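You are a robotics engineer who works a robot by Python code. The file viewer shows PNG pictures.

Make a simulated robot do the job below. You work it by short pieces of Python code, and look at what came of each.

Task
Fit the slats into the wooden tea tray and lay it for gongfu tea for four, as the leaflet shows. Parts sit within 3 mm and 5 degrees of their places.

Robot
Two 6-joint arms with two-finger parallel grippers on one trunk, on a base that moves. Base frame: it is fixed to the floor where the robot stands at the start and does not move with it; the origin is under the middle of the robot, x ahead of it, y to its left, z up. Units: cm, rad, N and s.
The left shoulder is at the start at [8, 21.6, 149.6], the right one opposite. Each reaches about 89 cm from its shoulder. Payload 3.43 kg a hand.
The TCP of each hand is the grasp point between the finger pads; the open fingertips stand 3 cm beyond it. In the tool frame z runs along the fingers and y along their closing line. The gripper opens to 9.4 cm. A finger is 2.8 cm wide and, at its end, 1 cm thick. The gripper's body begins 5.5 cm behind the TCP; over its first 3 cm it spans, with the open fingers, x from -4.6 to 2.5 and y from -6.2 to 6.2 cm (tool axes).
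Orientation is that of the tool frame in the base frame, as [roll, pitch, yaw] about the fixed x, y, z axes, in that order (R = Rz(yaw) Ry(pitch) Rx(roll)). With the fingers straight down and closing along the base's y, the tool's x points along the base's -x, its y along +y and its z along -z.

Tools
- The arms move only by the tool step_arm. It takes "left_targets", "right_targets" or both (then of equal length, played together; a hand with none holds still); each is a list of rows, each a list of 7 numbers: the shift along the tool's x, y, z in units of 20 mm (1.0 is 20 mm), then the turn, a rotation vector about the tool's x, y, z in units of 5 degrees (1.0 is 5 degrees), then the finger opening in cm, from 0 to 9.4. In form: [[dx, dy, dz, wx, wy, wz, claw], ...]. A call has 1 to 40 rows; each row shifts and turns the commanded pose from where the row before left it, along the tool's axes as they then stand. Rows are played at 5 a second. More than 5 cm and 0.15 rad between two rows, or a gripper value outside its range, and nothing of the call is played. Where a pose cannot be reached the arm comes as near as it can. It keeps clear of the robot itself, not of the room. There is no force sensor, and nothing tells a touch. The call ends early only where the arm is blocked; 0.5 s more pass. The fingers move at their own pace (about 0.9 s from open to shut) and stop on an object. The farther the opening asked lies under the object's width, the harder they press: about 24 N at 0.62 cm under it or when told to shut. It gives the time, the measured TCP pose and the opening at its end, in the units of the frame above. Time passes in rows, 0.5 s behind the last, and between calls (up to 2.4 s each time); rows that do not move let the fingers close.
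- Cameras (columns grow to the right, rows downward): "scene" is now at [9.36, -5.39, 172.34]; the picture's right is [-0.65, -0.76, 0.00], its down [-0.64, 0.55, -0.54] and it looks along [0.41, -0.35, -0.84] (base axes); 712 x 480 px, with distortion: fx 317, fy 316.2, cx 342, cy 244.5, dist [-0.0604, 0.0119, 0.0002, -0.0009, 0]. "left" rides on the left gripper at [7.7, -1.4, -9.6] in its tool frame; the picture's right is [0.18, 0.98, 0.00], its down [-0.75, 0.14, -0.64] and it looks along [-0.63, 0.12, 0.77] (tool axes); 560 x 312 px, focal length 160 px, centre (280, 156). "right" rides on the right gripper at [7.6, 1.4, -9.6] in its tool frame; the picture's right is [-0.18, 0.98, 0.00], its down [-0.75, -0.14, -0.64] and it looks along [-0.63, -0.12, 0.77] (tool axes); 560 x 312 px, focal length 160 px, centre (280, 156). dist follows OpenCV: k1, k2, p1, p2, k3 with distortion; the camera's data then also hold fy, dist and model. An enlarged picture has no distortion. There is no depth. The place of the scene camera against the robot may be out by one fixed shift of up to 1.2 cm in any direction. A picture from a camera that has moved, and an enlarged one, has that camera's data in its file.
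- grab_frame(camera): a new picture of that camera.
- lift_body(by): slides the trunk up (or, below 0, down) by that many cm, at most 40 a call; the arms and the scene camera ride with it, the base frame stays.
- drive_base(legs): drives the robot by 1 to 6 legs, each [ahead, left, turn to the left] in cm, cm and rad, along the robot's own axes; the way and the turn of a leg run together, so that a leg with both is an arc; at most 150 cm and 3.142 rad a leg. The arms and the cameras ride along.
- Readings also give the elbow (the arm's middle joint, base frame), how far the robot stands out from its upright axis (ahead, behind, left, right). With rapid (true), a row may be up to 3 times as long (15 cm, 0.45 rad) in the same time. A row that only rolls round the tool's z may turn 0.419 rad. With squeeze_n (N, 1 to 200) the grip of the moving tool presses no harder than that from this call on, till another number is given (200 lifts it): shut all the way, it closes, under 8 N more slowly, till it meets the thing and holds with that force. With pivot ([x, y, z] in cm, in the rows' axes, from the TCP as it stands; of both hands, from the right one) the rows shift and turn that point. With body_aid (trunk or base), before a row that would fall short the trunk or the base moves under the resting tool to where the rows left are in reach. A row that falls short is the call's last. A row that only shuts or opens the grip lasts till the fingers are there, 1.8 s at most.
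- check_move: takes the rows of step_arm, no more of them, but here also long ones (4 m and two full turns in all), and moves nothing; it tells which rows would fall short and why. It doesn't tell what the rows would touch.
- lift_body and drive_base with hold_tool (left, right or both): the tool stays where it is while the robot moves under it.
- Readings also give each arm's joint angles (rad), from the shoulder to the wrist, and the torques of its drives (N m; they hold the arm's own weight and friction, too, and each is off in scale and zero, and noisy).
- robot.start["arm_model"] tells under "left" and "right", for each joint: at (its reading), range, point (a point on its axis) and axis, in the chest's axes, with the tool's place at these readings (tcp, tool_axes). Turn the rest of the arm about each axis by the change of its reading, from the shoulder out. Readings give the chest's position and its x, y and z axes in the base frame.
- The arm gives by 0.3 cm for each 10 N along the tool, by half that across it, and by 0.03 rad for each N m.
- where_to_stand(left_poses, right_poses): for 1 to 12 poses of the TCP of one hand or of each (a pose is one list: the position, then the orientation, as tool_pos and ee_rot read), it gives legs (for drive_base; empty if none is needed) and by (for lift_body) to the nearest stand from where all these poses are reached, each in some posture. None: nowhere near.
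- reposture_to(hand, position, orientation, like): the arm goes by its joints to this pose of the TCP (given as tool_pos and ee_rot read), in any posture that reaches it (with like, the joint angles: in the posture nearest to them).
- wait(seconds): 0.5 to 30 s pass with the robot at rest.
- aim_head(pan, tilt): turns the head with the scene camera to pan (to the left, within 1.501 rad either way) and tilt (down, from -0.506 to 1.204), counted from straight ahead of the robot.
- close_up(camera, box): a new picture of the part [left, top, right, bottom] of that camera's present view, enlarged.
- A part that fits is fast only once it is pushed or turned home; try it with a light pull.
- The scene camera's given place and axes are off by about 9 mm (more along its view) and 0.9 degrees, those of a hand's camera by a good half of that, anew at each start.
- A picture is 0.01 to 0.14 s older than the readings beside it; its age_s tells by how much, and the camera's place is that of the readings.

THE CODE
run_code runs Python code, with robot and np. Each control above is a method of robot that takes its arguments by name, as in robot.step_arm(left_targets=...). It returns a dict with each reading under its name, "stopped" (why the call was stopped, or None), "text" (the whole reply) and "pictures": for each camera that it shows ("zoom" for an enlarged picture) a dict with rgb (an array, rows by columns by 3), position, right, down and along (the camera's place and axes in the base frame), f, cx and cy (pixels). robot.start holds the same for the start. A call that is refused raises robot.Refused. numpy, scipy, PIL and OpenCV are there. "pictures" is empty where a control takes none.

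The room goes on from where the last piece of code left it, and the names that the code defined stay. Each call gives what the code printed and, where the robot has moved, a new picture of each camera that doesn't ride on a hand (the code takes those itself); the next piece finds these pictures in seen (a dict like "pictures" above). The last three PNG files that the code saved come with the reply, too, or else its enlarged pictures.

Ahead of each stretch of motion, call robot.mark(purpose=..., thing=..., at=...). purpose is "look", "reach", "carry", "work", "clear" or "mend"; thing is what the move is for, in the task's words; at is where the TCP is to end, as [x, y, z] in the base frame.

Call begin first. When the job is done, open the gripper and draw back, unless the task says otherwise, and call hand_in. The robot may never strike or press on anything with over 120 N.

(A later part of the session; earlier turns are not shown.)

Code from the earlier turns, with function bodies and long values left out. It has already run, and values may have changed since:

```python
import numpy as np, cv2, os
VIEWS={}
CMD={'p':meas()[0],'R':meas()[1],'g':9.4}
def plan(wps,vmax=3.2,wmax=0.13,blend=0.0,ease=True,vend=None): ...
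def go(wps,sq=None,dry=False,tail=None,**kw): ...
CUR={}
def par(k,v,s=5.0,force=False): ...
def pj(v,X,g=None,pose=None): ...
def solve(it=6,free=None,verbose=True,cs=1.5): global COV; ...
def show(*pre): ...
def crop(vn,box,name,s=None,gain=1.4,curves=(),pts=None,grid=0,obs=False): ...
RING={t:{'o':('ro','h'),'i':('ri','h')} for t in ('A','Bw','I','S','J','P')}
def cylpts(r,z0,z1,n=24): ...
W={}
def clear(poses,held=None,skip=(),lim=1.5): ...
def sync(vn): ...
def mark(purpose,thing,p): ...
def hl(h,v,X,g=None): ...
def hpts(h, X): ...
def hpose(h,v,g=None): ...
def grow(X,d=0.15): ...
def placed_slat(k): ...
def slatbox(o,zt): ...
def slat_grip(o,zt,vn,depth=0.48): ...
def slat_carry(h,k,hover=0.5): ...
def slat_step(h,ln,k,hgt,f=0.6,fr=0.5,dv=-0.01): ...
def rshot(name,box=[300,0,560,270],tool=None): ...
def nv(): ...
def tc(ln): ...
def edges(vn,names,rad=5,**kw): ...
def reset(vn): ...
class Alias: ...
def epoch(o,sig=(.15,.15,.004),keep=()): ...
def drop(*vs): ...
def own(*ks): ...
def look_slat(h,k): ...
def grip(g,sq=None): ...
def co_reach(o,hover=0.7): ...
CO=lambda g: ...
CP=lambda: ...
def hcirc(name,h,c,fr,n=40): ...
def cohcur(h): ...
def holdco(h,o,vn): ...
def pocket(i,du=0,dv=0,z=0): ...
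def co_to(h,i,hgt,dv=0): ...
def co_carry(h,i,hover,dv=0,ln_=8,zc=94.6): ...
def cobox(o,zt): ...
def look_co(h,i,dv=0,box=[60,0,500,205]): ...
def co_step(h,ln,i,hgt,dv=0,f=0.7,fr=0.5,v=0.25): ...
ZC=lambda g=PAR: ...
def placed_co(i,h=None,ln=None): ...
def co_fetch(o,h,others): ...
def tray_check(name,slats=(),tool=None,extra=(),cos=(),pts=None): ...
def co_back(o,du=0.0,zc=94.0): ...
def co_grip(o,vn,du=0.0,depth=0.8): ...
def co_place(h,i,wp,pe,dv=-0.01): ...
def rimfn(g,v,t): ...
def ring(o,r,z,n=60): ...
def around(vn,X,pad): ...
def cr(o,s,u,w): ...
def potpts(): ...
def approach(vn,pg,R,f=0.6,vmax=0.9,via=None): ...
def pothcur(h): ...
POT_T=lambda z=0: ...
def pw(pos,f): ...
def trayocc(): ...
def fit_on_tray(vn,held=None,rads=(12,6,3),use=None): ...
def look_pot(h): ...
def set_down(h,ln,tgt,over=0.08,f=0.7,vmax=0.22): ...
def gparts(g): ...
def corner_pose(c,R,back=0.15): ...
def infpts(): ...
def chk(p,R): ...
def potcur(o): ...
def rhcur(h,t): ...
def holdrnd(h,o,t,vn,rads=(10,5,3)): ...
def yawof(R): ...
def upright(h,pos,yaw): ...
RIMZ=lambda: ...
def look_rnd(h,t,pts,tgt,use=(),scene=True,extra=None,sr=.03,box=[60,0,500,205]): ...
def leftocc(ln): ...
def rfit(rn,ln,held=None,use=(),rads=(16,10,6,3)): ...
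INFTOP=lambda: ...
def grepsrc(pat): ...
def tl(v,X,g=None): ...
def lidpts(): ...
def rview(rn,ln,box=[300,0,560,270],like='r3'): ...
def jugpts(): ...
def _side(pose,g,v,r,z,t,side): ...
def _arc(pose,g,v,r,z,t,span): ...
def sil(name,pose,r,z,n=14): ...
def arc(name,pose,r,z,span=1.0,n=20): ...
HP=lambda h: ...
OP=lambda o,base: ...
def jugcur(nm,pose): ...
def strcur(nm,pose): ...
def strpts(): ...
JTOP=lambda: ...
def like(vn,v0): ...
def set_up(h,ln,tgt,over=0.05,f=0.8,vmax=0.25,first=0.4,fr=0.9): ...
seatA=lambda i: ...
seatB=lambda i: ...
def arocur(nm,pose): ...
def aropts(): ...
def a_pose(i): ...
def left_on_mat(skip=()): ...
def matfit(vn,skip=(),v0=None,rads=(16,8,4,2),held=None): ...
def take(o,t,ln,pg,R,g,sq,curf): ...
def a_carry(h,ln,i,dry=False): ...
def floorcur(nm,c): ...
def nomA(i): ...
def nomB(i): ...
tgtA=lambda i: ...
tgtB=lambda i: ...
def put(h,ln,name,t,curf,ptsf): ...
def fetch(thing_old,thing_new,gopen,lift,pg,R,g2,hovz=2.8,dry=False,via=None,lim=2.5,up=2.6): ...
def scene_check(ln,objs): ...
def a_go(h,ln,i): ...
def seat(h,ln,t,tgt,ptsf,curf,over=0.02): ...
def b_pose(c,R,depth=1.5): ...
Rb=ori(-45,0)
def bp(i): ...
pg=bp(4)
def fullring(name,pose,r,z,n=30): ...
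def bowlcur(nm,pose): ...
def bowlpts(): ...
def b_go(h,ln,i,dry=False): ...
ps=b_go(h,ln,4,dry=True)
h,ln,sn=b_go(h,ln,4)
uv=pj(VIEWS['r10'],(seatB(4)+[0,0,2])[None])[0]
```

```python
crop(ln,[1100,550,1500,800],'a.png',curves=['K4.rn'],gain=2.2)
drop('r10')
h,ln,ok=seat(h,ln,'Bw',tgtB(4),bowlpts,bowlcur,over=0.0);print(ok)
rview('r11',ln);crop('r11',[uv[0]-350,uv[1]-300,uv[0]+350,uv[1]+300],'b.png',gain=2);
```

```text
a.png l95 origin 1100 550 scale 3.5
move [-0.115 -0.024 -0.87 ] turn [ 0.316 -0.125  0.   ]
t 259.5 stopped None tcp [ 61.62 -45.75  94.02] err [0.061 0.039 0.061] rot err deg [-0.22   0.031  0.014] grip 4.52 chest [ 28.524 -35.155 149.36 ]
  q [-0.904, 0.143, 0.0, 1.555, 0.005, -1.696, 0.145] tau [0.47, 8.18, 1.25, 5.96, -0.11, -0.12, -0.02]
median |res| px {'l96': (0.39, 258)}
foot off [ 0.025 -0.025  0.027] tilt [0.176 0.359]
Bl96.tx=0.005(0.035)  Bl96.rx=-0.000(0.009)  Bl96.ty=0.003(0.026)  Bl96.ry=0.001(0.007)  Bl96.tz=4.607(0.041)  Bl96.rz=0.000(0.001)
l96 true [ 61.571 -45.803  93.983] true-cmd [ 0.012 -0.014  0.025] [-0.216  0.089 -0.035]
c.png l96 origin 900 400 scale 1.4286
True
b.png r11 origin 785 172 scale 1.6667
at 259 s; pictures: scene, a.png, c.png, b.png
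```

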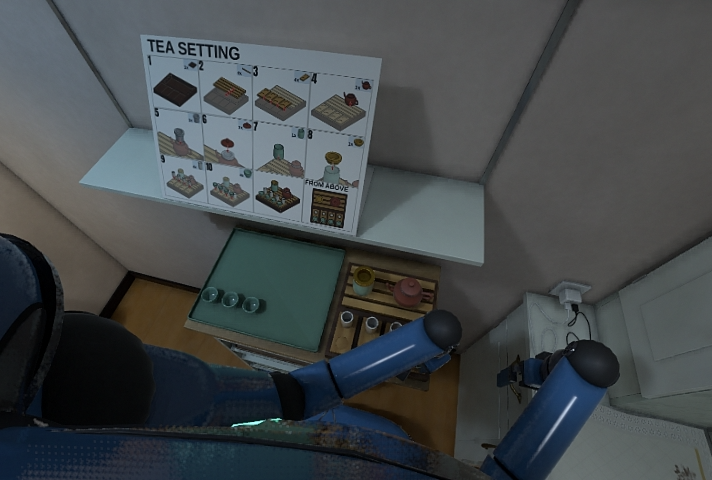

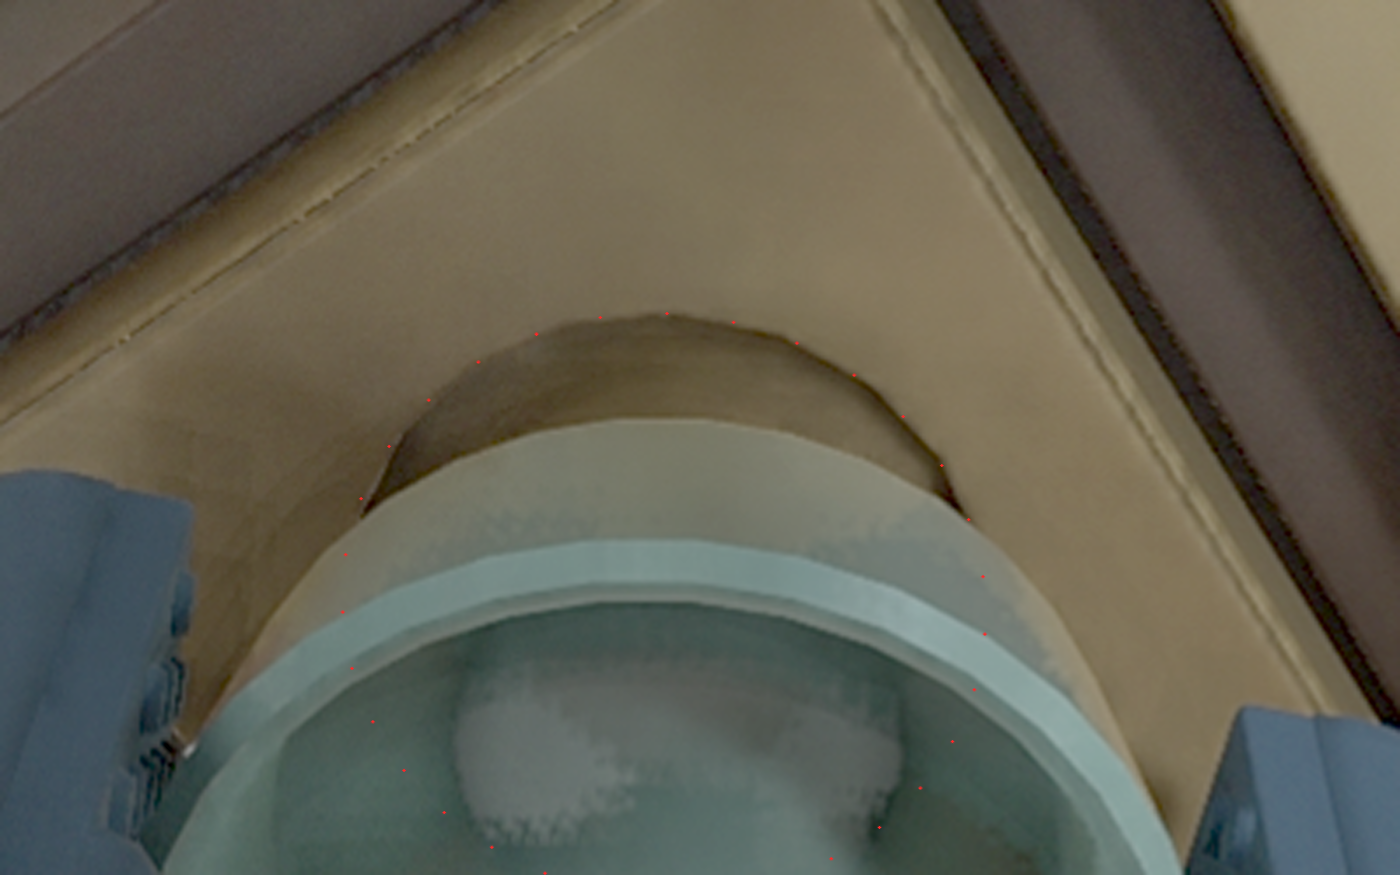

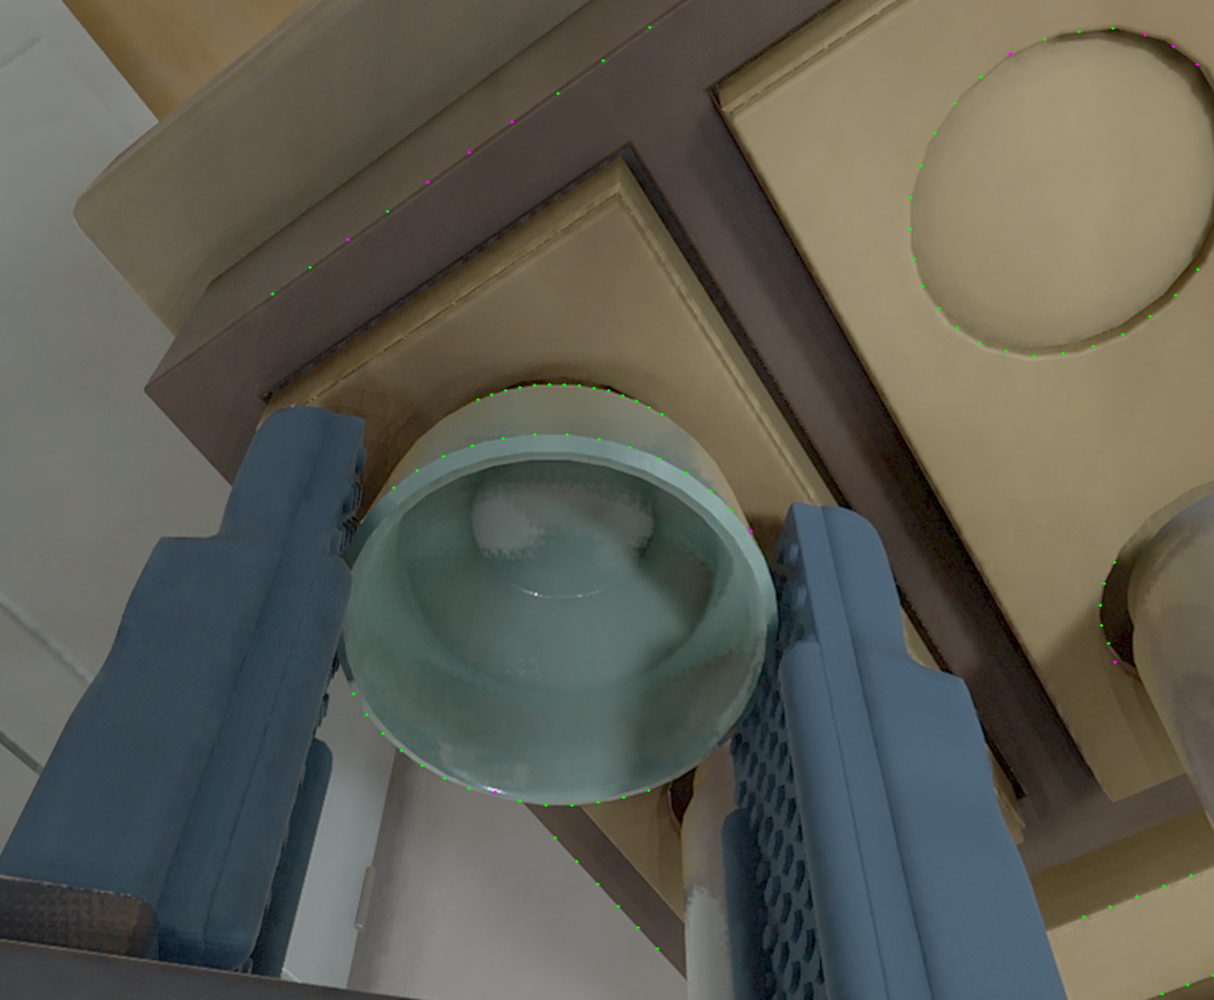

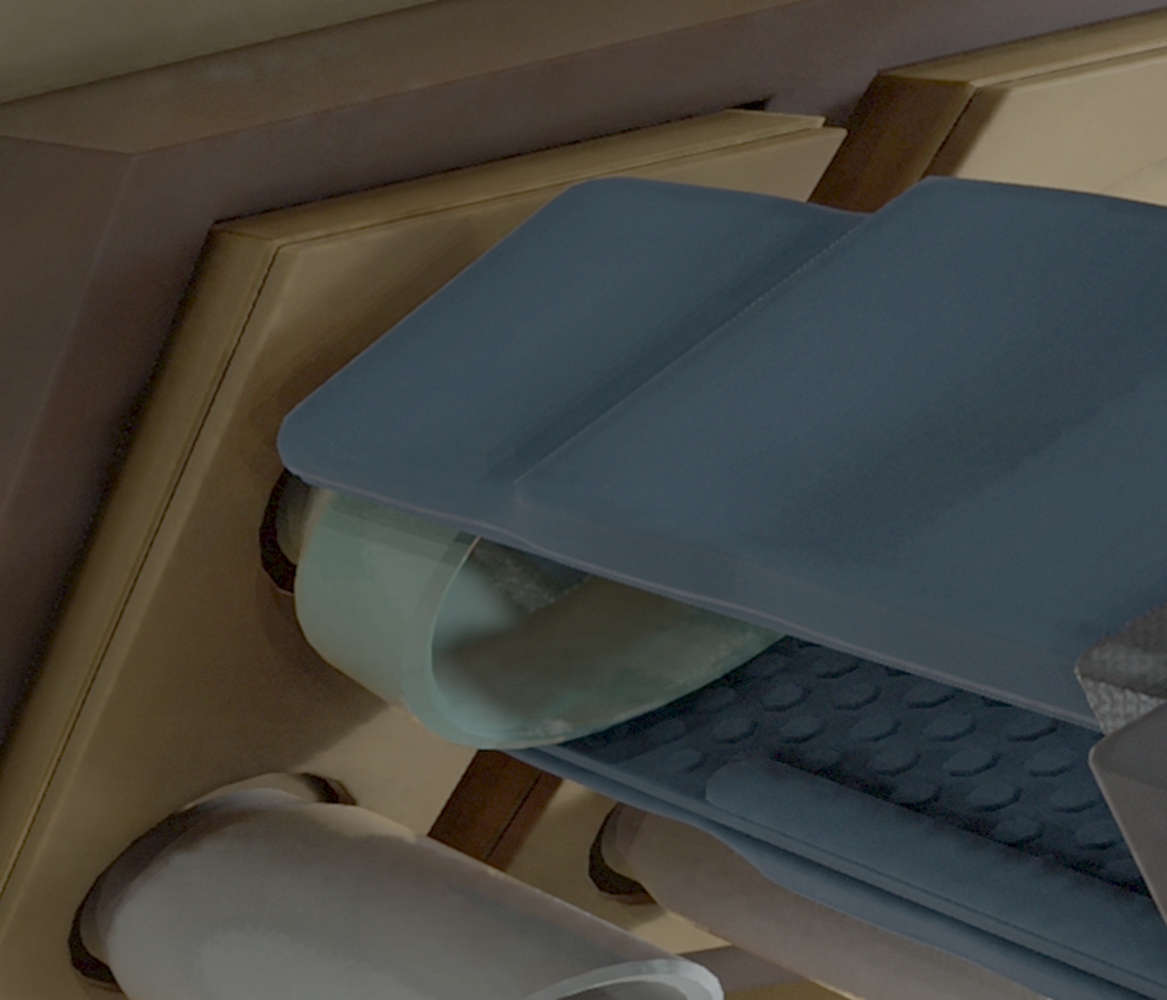

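```python
put(h,ln,'B4','Bw',bowlcur,bowlpts)
pg=bp(3)
def b_via(): return [(np.array([59.8,CMD['p'][1]+4,98.0]),Rb,5.6),(np.array([60.0,-19.5,98.0]),Rb,5.8)]
fetch('tea bowl','tea bowl',5.6,3.2,pg,Rb,6.0,hovz=2.2,up=2.8,via=b_via(),dry=True,lim=3)
rows,ps=plan([(CMD['p']+[0,0,3.2],CMD['R'],5.6)]+b_via()+[(pg+[0,0,5],Rb,6),(pg+[0,0,2.2],Rb,6)],blend=2.5);print(np.array([p[0] for p in ps]).round(1))
```

```text
24 rows; ik err 0.0 q5 min -1.86 q6 -1.27 0.14 q4 0.01 | {'fingers-K4': (2.11, 0), 'fingers-K3': (2.12, 0), 'fingers-A4': (0.92, 0), 'fingers-A3': (1.86, 4), 'fingers-B4': (0.41, 0), 'fingers-A2': (1.98, 6), 'fingers-A1': (1.84, 9), 'fingers-b2': (1.19, 23), 'fingers-b3': (0.94, 23)}
every row is in reach
[[ 61.6 -45.8  94.8]
 [ 61.5 -45.7  96.2]
 [ 61.3 -45.2  97.1]
 [ 60.7 -43.9  97.6]
 [ 60.1 -41.9  97.9]
 [ 59.8 -39.2  98. ]
 [ 59.9 -36.   98. ]
 [ 59.9 -32.9  98. ]
 [ 59.9 -29.7  98. ]
 [ 59.9 -26.5  98. ]
 [ 60.  -23.4  98. ]
 [ 60.1 -20.2  98. ]
 [ 60.6 -17.1  97.6]
 [ 61.3 -14.   97.2]
 [ 62.1 -11.   96.7]
 [ 62.8  -8.   96.3]
 [ 63.5  -5.2  95.9]
 [ 64.1  -2.9  95.5]
 [ 64.5  -1.1  95.3]
 [ 64.8   0.3  95. ]
 [ 65.    1.1  94.6]
 [ 65.1   1.4  93.6]
 [ 65.1   1.4  92.6]
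 [ 65.1   1.4  92.1]]
at 259 s; pictures: scene
```

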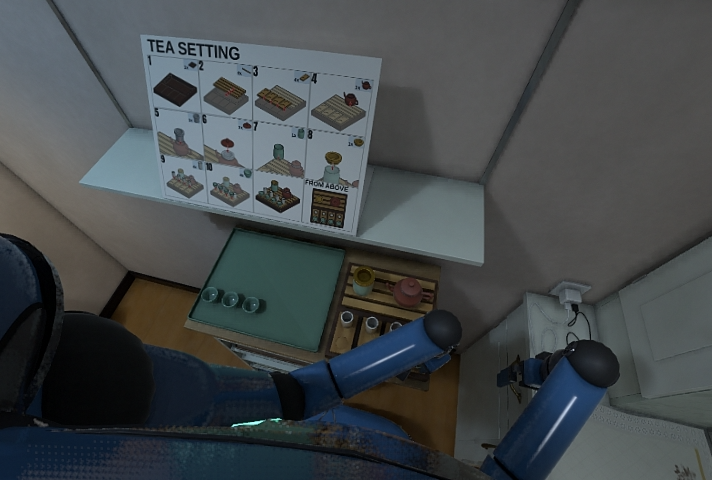

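```python
ln=fetch('tea bowl','tea bowl',5.6,3.6,pg,Rb,6.0,hovz=2.2,up=2.8,via=b_via())
crop(ln,None,'a.png',obs=True);scene_check(ln,['A4','A3','A2','A1','B4'])
```

```text
24 rows; ik err 0.0 q5 min -1.86 q6 -1.27 0.14 q4 0.01 | {'fingers-K4': (2.12, 0), 'fingers-K3': (2.12, 0), 'fingers-A4': (0.92, 0), 'fingers-B4': (0.41, 0), 'fingers-A3': (1.92, 4), 'fingers-A2': (1.96, 7), 'fingers-A1': (1.72, 9), 'fingers-b2': (1.19, 23), 'fingers-b3': (0.94, 23)}
every row is in reach
t 260.6 stopped None tcp [ 61.637 -45.786  94.   ] err [0.066 0.017 0.017] rot err deg [0.519 0.076 0.163] grip 5.65 chest [ 28.515 -35.159 149.36 ]
  q [-0.906, 0.148, 0.0, 1.546, 0.002, -1.702, 0.145] tau [-0.06, 8.42, 0.69, 6.01, -0.09, -0.1, -0.03]
t 266.0 stopped None tcp [65.217  1.449 92.31 ] err [0.103 0.061 0.22 ] rot err deg [ 0.389 -0.065 -0.069] grip 6.0 chest [ 28.506 -35.14  149.36 ]
  q [0.478, -0.094, 0.0, 1.775, -0.007, -1.676, -1.265] tau [-0.27, 5.75, 0.54, 5.84, -0.21, -0.02, 0.12]
median |res| px {'l97': (0.23, 176)}
l97 true [65.218  1.359 92.296] true-cmd [ 0.104 -0.029  0.206] [ 0.38  -0.164 -0.123]
a.png l97 origin 0 0 scale 0.5305
median |res| px {'sl97': (0.09, 424)}
A4 from recess [0.037 0.057] from plan [0.019 0.006]
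A3 from recess [0.06  0.102] from plan [0.003 0.093]
A2 from recess [-0.045  0.024] from plan [-0.078 -0.052]
A1 from recess [-0.077  0.019] from plan [-0.067  0.075]
B4 from recess [0.021 0.031] from plan [ 0.003 -0.034]
b.png sl97 origin 0 0 scale 1.2626
at 266 s; pictures: scene, a.png, b.png
```

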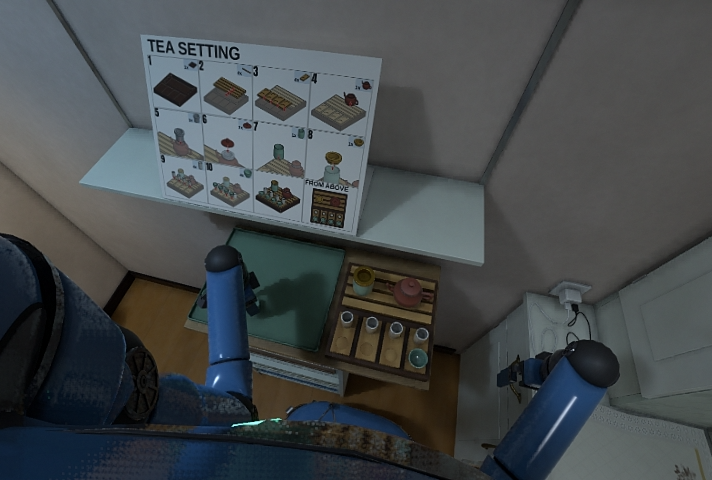

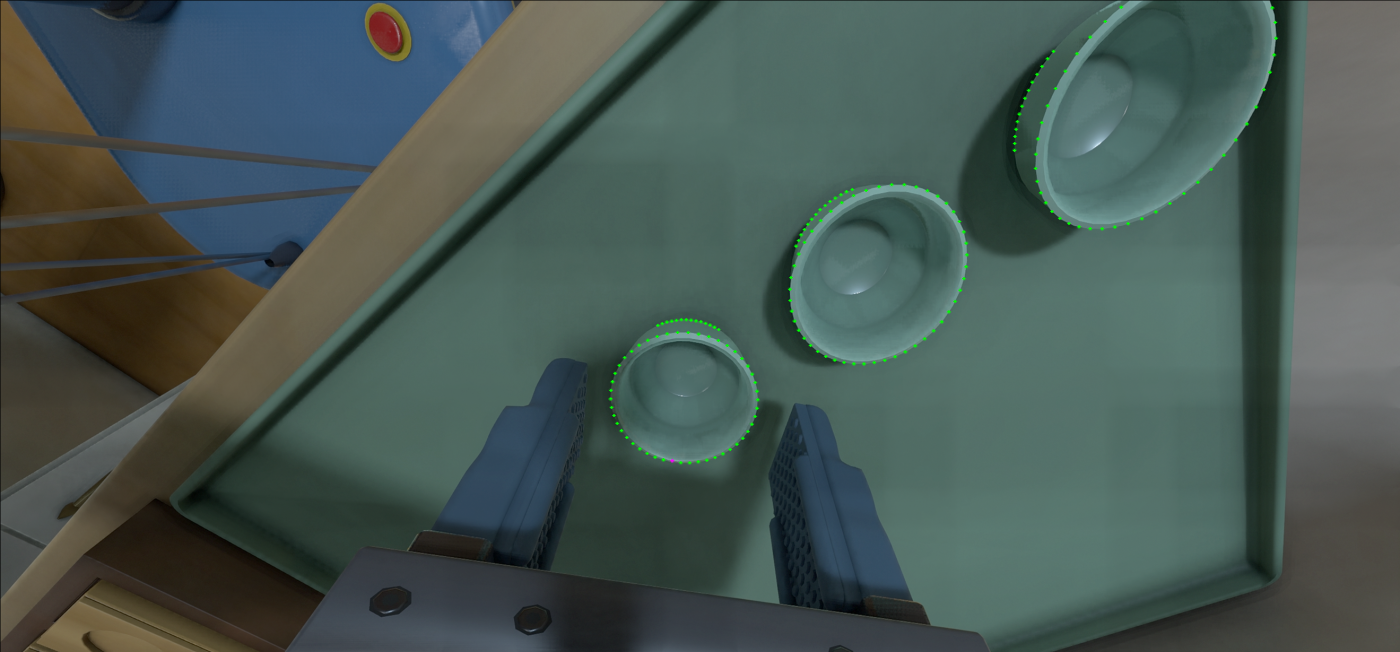

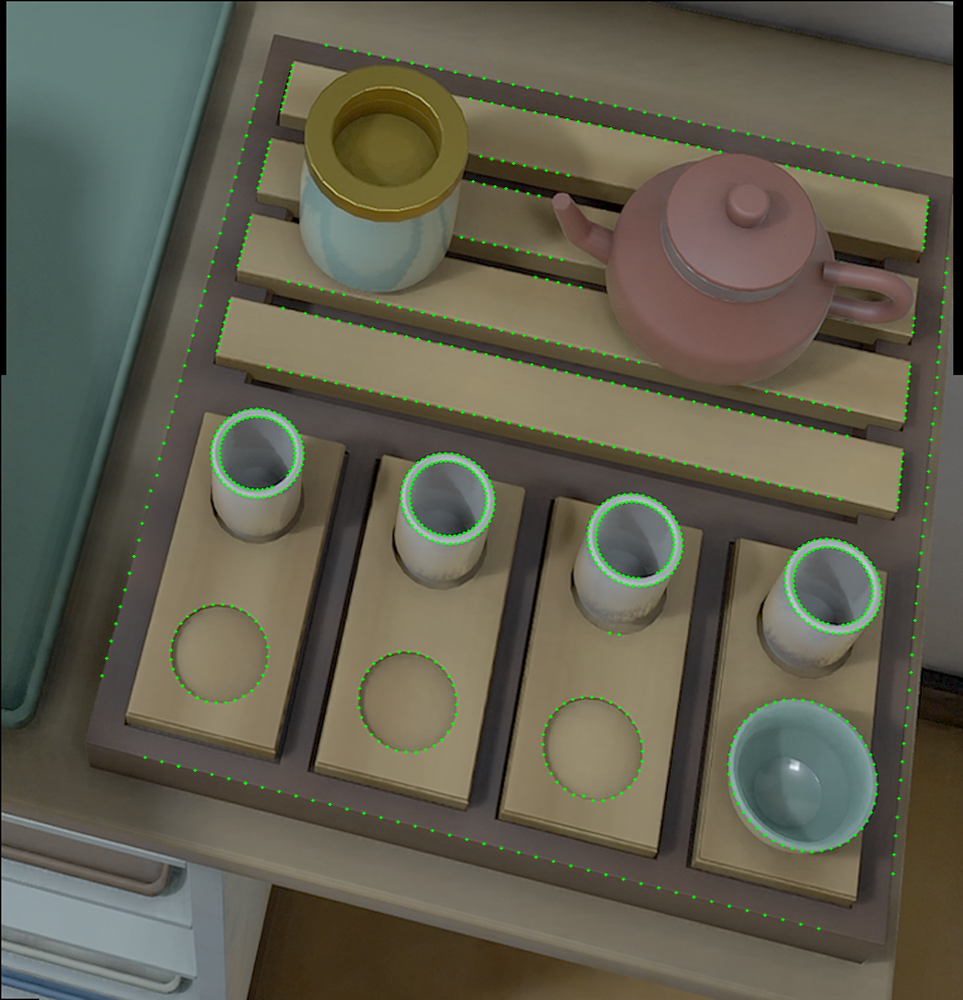

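```python
def placed_rims(): return [o+'.o' for o in ('A4','A3','A2','A1','B4','B3','B2','B1') if o in W]
def b_go(h,ln,i,dry=False):
    ph,Rh=upright(h,tgtB(i)+[0,0,0.7],-44)
    sync(ln);p0=CMD['p'].copy();R0=CMD['R'].copy()
    zt=ph[2]+1.9
    wps=[(p0+[-0.3,-0.2,5.2],R0)]
    if i>1: wps+=[(np.array([59.7,-21.0,zt]),Rh),(np.array([60.0,ph[1]+1.3,zt]),Rh),(ph,Rh)]
    else: wps+=[(np.array([60.0,ph[1]+2.0,zt]),Rh),(ph,Rh)]
    g0=CMD['g'];CMD['g']=4.6;rows,ps=plan(wps,blend=3.0,vmax=2.8);CMD['g']=g0;clear(ps,hpts(h,bowlpts()),(),2.5);txt=robot.check_move(left_targets=rows[:40])['text'];print(txt)
    if dry: return ps
    assert 'every row' in txt
    mark('carry','tea bowl',ph-[0,0,.7]);drop(ln)
    go(wps,blend=3.0,vmax=2.8)
    r=look_rnd(h,'Bw',bowlpts,tgtB(i),use=placed_rims(),scene=False,extra=lambda h2:bowlcur(h2,HP(h2)))
    crop(r[1],[600,250,2000,1150],'b.png',obs=True,curves=[f'K{i}.rn'],gain=2);return r
def seat(h,ln,t,tgt,ptsf,curf,over=0.02):
    set_up(h,ln,tgt,over=over,f=0.8,vmax=0.3,first=0.35,fr=0.5);drop(ln)
    h,ln,_=look_rnd(h,t,ptsf,tgt,use=placed_rims(),scene=False,extra=lambda h2:curf(h2,HP(h2)))
    p,R=hpose(h,ln);d=p-tgt;crop(ln,[900,400,1750,1100],'c.png',obs=True,gain=2)
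    ok=np.hypot(*d[:2])<0.13 and d[2]<0.08 and np.degrees(np.abs(R[:2,2])).max()<1.5
    return h,ln,ok
h,ln=take('b3','Bw',ln,pg,Rb,4.0,8,bowlcur)
b_go(h,ln,3,dry=True);
```

```text
t 267.2 stopped None tcp [65.181  1.236 89.94 ] err [ 0.066 -0.152  0.05 ] rot err deg [ 0.47   0.016 -0.069] grip 6.0 chest [ 28.515 -35.136 149.36 ]
  q [0.478, -0.093, 0.0, 1.7, -0.007, -1.6, -1.264] tau [0.22, 5.19, 1.08, 6.75, -0.13, -0.04, 0.05]
median |res| px {'l98': (0.26, 172)}
l98 true [65.158  1.319 89.911] true-cmd [ 0.044 -0.07   0.021] [ 0.42  -0.068 -0.112]
off [ 0.044 -0.07   0.021] rim in tool [0.072 0.008 1.722]
t 269.1 stopped None tcp [65.165  1.272 90.05 ] err [ 0.05  -0.116  0.16 ] rot err deg [ 0.51  -0.025 -0.184] grip 4.56 chest [ 28.515 -35.136 149.36 ]
  q [0.478, -0.091, 0.0, 1.7, -0.007, -1.604, -1.264] tau [0.03, 5.56, 1.06, 6.74, -0.12, -0.21, 0.06]
median |res| px {'l99': (0.33, 111)}
l99 true [65.204  1.315 89.96 ] true-cmd [ 0.09  -0.073  0.07 ] [ 0.459 -0.04  -0.103]
median |res| px {'l99': (0.14, 44)}
Bb3.tx=0.061(0.032)  Bb3.rx=-0.001(0.008)  Bb3.ty=-0.017(0.024)  Bb3.ry=0.000(0.007)  Bb3.tz=4.682(0.038)  Bb3.rz=0.000(0.001)
moved [ 0.038 -0.005  0.03 ] tilt [0.013 0.032]
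a.png l99 origin 800 350 scale 1.25
23 rows; ik err 0.0 q5 min -1.82 q6 -1.26 0.04 q4 0.01 | {'fingers-mat': (2.34, 0), 'held-mat': (0.79, 0), 'fingers-b2': (1.23, 0), 'held-b2': (1.8, 0), 'held-K1': (2.34, 12), 'fingers-A1': (1.98, 14), 'held-K2': (2.13, 22), 'fingers-A2': (2.0, 16), 'held-K3': (0.45, 22), 'fingers-A3': (0.83, 22), 'held-A3': (1.68, 22), 'fingers-B4': (0.97, 22), 'held-tray': (1.59, 22), 'fingers-K4': (2.06, 22), 'fingers-K3': (2.0, 22), 'fingers-K2': (2.1, 22), 'held-B4': (1.7, 22), 'held-K4': (2.25, 22)}
every row is in reach
at 269 s; pictures: scene, a.png
```

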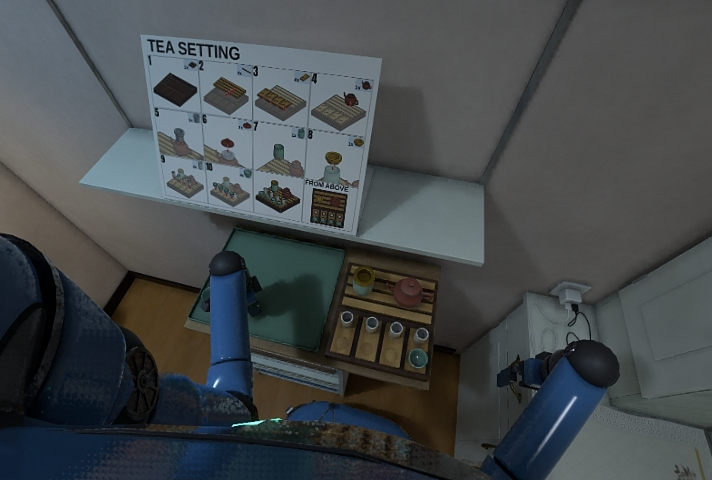

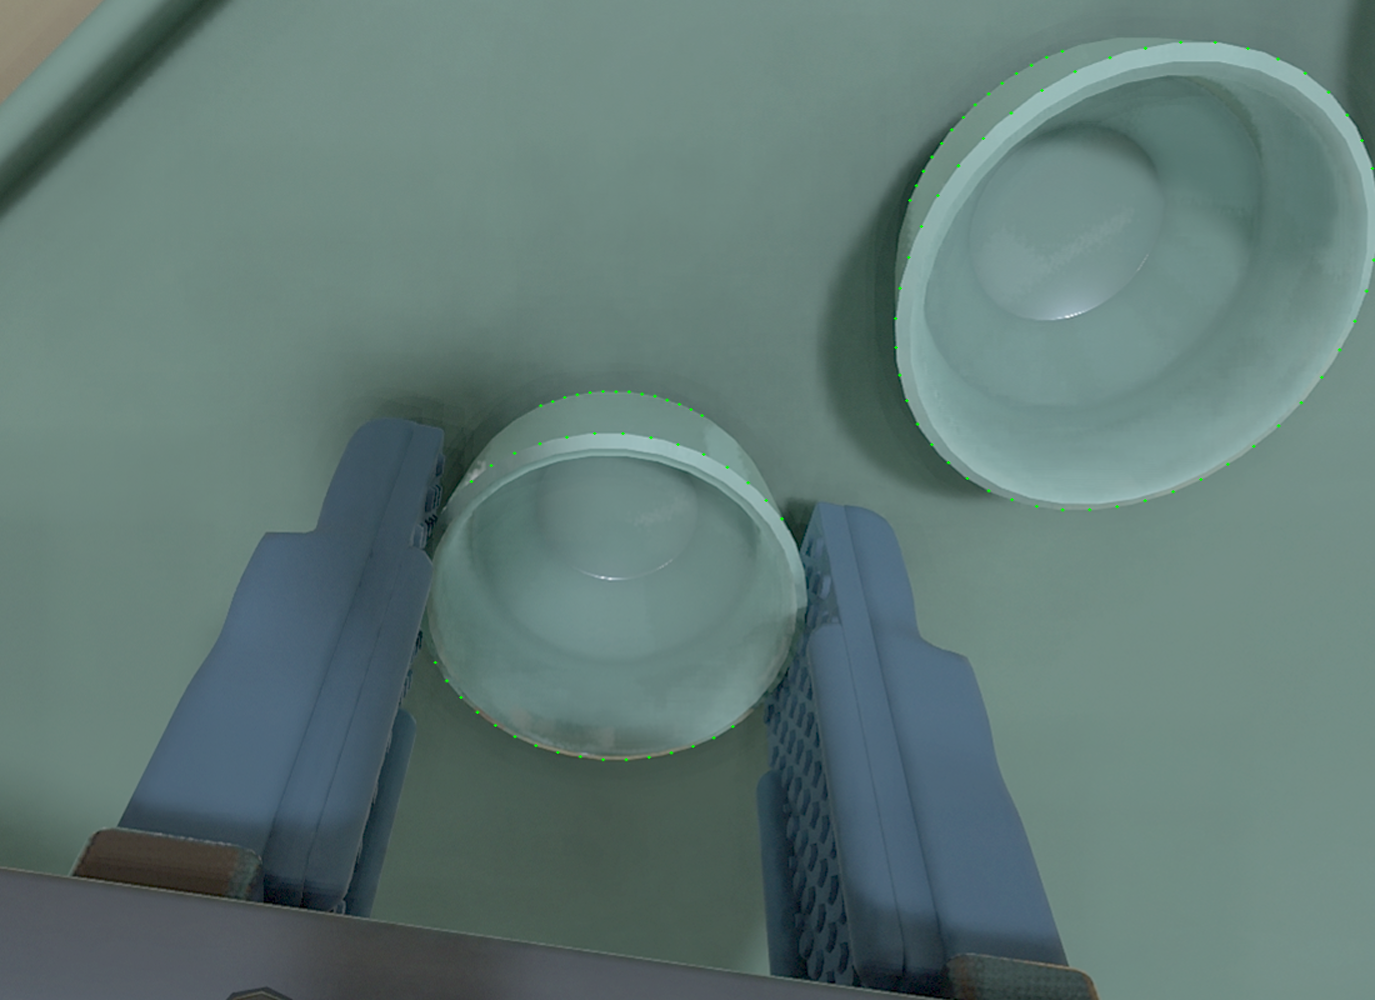

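```python
h,ln,sn=b_go(h,ln,3)
```

```text
23 rows; ik err 0.0 q5 min -1.82 q6 -1.26 0.04 q4 0.01 | {'fingers-mat': (2.34, 0), 'held-mat': (0.79, 0), 'fingers-b2': (1.23, 0), 'held-b2': (1.8, 0), 'held-K1': (2.34, 12), 'fingers-A1': (1.98, 14), 'held-K2': (2.13, 22), 'fingers-A2': (2.0, 16), 'held-K3': (0.45, 22), 'fingers-A3': (0.83, 22), 'held-A3': (1.68, 22), 'fingers-B4': (0.97, 22), 'held-tray': (1.59, 22), 'fingers-K4': (2.06, 22), 'fingers-K3': (2.0, 22), 'fingers-K2': (2.1, 22), 'held-B4': (1.7, 22), 'held-K4': (2.25, 22)}
every row is in reach
t 274.0 stopped None tcp [ 61.487 -39.468  94.9  ] err [ 0.076 -0.031  0.17 ] rot err deg [ 0.064 -0.254 -0.155] grip 4.56 chest [ 28.528 -35.164 149.36 ]
  q [-0.806, 0.01, 0.0, 1.745, -0.009, -1.759, 0.038] tau [0.09, 6.68, 0.95, 6.58, -0.04, -0.08, -0.03]
median |res| px {'l100': (0.56, 404)}
foot off [-0.048 -0.028  0.961] tilt [0.033 0.105]
Bl100.tx=0.054(0.034)  Bl100.rx=-0.000(0.009)  Bl100.ty=-0.020(0.025)  Bl100.ry=0.001(0.007)  Bl100.tz=4.688(0.040)  Bl100.rz=0.000(0.001)
l100 true [ 61.362 -39.449  94.998] true-cmd [-0.05  -0.012  0.267] [-0.127  0.013 -0.156]
b.png l100 origin 600 250 scale 1.0
at 274 s; pictures: scene, b.png
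```

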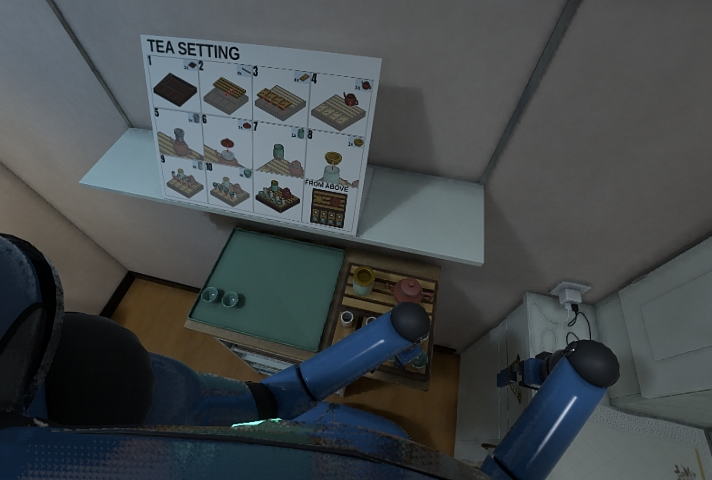

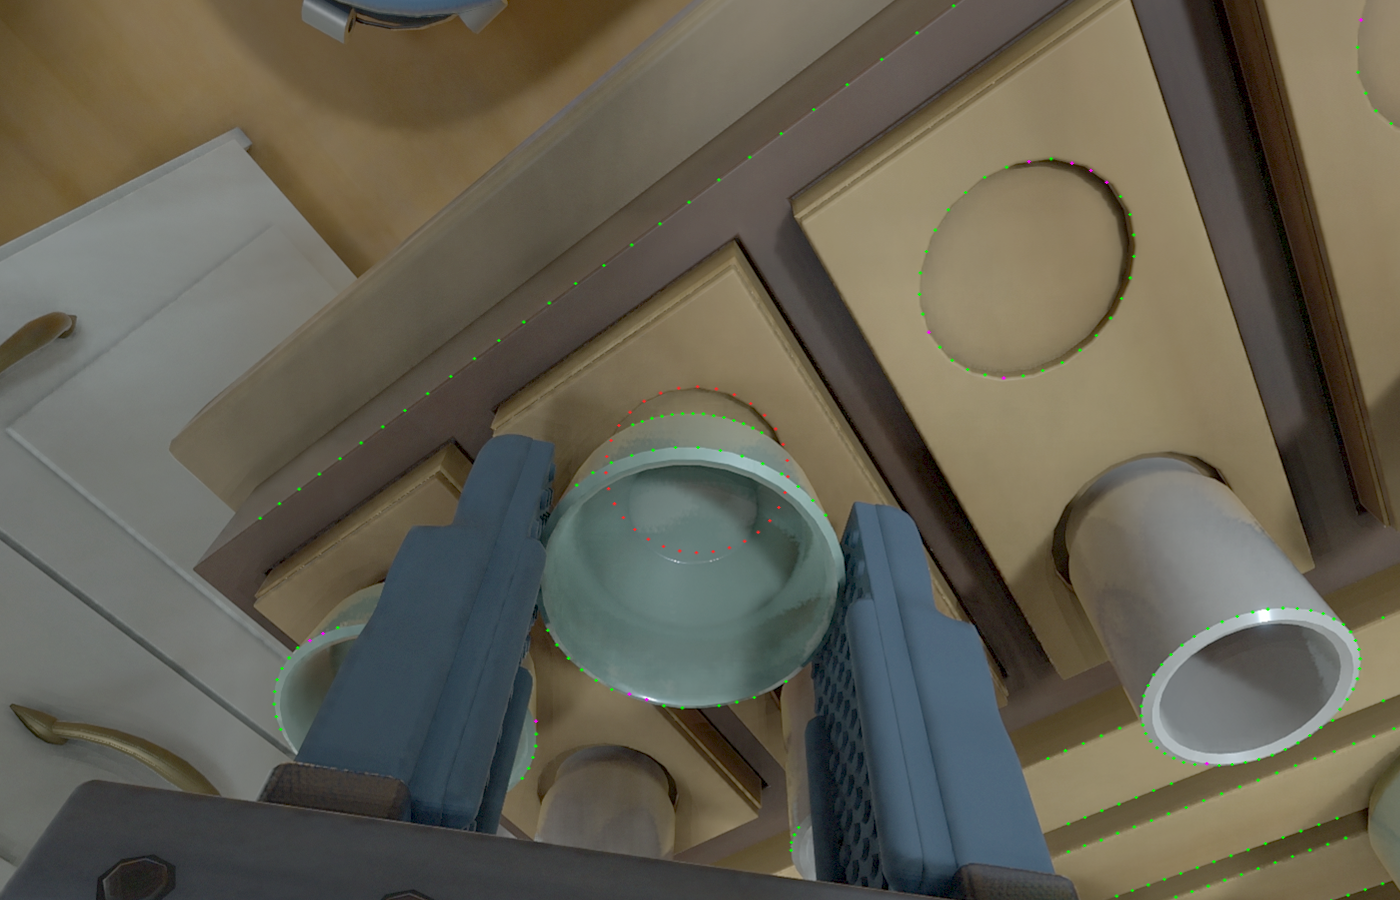

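```python
h,ln,ok=seat(h,ln,'Bw',tgtB(3),bowlpts,bowlcur,over=0.0);print(ok)
if ok:
    put(h,ln,'B3','Bw',bowlcur,bowlpts);pg=bp(2)
    ln=fetch('tea bowl','tea bowl',5.6,3.6,pg,Rb,6.0,hovz=2.2,up=2.8,via=b_via())
    crop(ln,None,'a.png',obs=True);scene_check(ln,['A4','A3','A2','A1','B4','B3'])
```

```text
move [ 0.048  0.028 -0.961] turn [ 0.105 -0.033  0.   ]
t 275.0 stopped None tcp [ 61.524 -39.452  93.95 ] err [ 0.125 -0.021 -0.086] rot err deg [ 0.138 -0.251  0.002] grip 4.56 chest [ 28.506 -35.14  149.36 ]
  q [-0.803, 0.009, 0.0, 1.719, -0.009, -1.731, 0.035] tau [-0.16, 6.07, 0.77, 5.98, -0.17, -0.05, 0.04]
median |res| px {'l101': (0.62, 370)}
foot off [0.021 0.041 0.077] tilt [0.056 0.157]
Bl101.tx=0.058(0.035)  Bl101.rx=-0.000(0.009)  Bl101.ty=-0.023(0.026)  Bl101.ry=0.002(0.007)  Bl101.tz=4.688(0.041)  Bl101.rz=0.000(0.001)
l101 true [ 61.431 -39.376  94.114] true-cmd [0.033 0.055 0.077] [-0.094 -0.045 -0.006]
c.png l101 origin 900 400 scale 1.4286
True
24 rows; ik err 0.0 q5 min -1.86 q6 -1.43 0.03 q4 0.01 | {'fingers-K4': (2.26, 0), 'fingers-K3': (2.25, 0), 'fingers-K2': (2.29, 0), 'fingers-A3': (0.84, 0), 'fingers-A2': (1.69, 4), 'fingers-B4': (0.87, 0), 'fingers-B3': (0.4, 0), 'fingers-A1': (1.75, 7), 'fingers-b1': (1.19, 23), 'fingers-b2': (0.94, 23)}
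every row is in reach
t 276.0 stopped None tcp [ 61.537 -39.457  93.91 ] err [ 0.106 -0.081 -0.204] rot err deg [ 0.15  -0.126  0.008] grip 5.65 chest [ 28.51  -35.149 149.36 ]
  q [-0.803, 0.009, 0.0, 1.719, -0.007, -1.73, 0.035] tau [-0.45, 6.65, 1.24, 6.41, -0.1, -0.19, 0.1]
t 281.3 stopped None tcp [64.87   7.843 91.85 ] err [-0.09  -0.049 -0.24 ] rot err deg [ 0.025 -0.186  0.333] grip 5.92 chest [ 28.515 -35.136 149.36 ]
  q [0.653, -0.007, 0.0, 1.67, 0.002, -1.662, -1.431] tau [0.36, 5.82, 0.83, 5.83, -0.12, 0.0, 0.09]
median |res| px {'l102': (0.22, 124)}
l102 true [64.786  7.886 91.917] true-cmd [-0.174 -0.006 -0.173] [ 0.025 -0.168  0.275]
a.png l102 origin 0 0 scale 0.5305
median |res| px {'sl102': (0.09, 471)}
A4 from recess [0.037 0.056] from plan [0.019 0.005]
A3 from recess [0.059 0.102] from plan [0.002 0.093]
A2 from recess [-0.045  0.023] from plan [-0.078 -0.052]
A1 from recess [-0.078  0.018] from plan [-0.068  0.074]
B4 from recess [0.021 0.031] from plan [ 0.003 -0.034]
B3 from recess [0.036 0.072] from plan [-0.021  0.07 ]
b.png sl102 origin 0 0 scale 1.2626
at 281 s; pictures: scene, c.png, a.png, b.png
```

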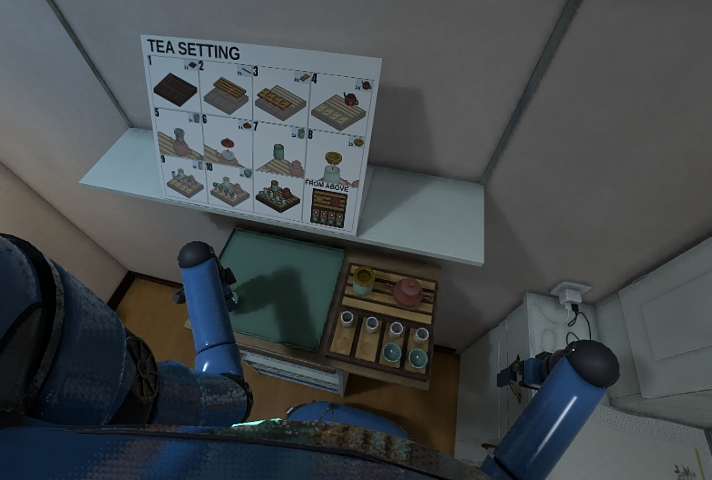

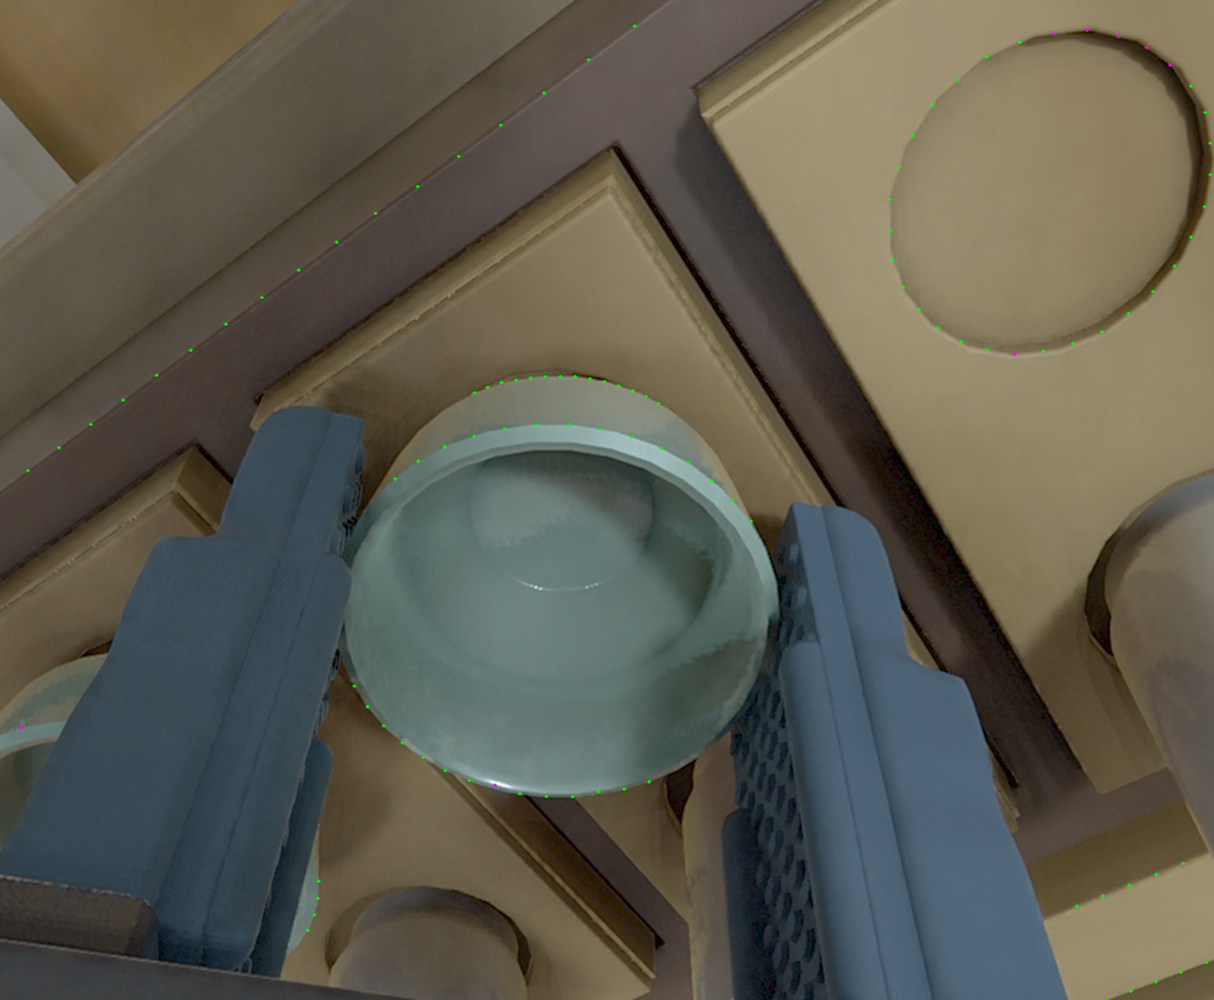

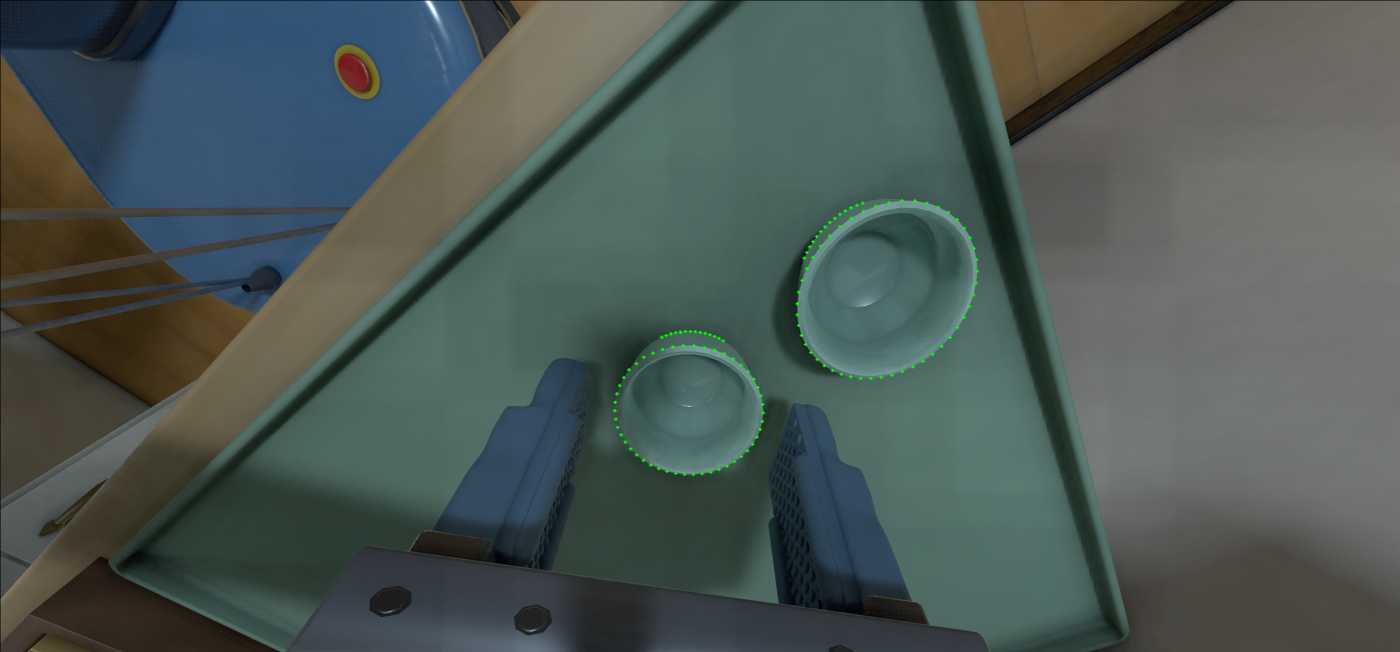

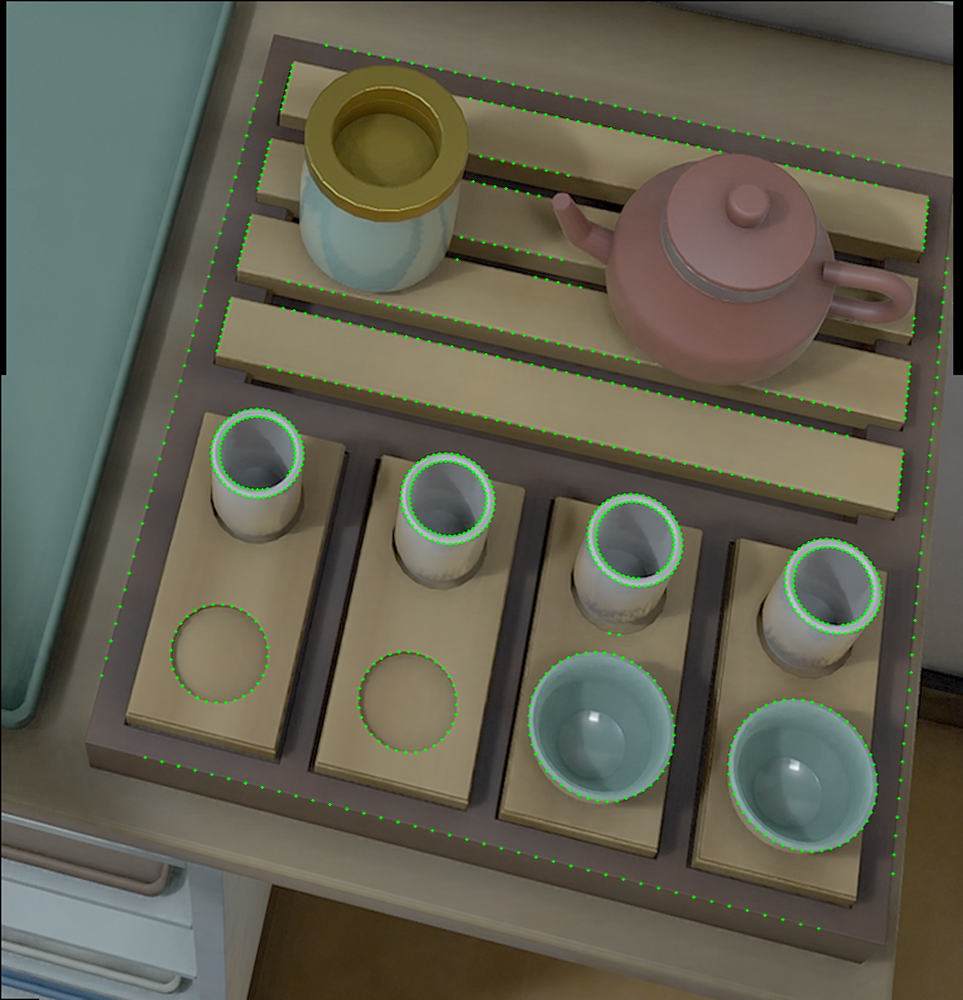

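```python
h,ln=take('b2','Bw',ln,pg,Rb,4.0,8,bowlcur)
b_go(h,ln,2,dry=True);
```

```text
t 282.2 stopped None tcp [64.958  8.014 89.82 ] err [-0.002  0.122 -0.07 ] rot err deg [ 0.025 -0.186  0.333] grip 5.92 chest [ 28.515 -35.136 149.36 ]
  q [0.653, -0.002, 0.0, 1.599, 0.002, -1.593, -1.431] tau [-0.2, 5.91, 0.92, 6.34, -0.12, -0.06, 0.01]
median |res| px {'l103': (0.21, 121)}
l103 true [64.855  7.906 89.807] true-cmd [-0.105  0.014 -0.083] [ 0.01  -0.229  0.253]
off [-0.105  0.014 -0.083] rim in tool [-0.08   0.059  1.618]
t 283.8 stopped None tcp [65.012  8.016 89.84 ] err [ 0.051  0.124 -0.05 ] rot err deg [-0.016 -0.146  0.333] grip 4.54 chest [ 28.515 -35.136 149.36 ]
  q [0.651, 0.0, 0.0, 1.597, 0.002, -1.595, -1.429] tau [-0.33, 6.74, 0.46, 6.89, -0.11, -0.04, 0.01]
median |res| px {'l104': (0.24, 62)}
l104 true [64.916  7.913 89.824] true-cmd [-0.044  0.021 -0.066] [ 0.002 -0.161  0.275]
median |res| px {'l104': (0.14, 43)}
Bb2.tx=-0.061(0.033)  Bb2.rx=0.000(0.008)  Bb2.ty=-0.004(0.024)  Bb2.ry=0.000(0.007)  Bb2.tz=4.590(0.038)  Bb2.rz=-0.000(0.001)
moved [ 0.009 -0.024 -0.014] tilt [ 0.002 -0.003]
a.png l104 origin 800 350 scale 1.25
23 rows; ik err 0.0 q5 min -1.81 q6 -1.43 -0.1 q4 0.0 | {'fingers-mat': (2.21, 0), 'held-mat': (0.74, 0), 'fingers-b1': (1.1, 0), 'held-b1': (1.82, 0), 'held-K1': (2.29, 22), 'fingers-A1': (1.97, 16), 'held-K2': (0.45, 22), 'fingers-A2': (0.97, 22), 'held-A2': (1.58, 22), 'fingers-B3': (0.95, 22), 'held-B3': (1.55, 22), 'held-tray': (1.59, 22), 'fingers-K3': (1.99, 22), 'fingers-K2': (1.92, 22), 'fingers-K1': (2.01, 22), 'held-K3': (2.17, 22)}
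every row is in reach
at 284 s; pictures: scene, a.png
```

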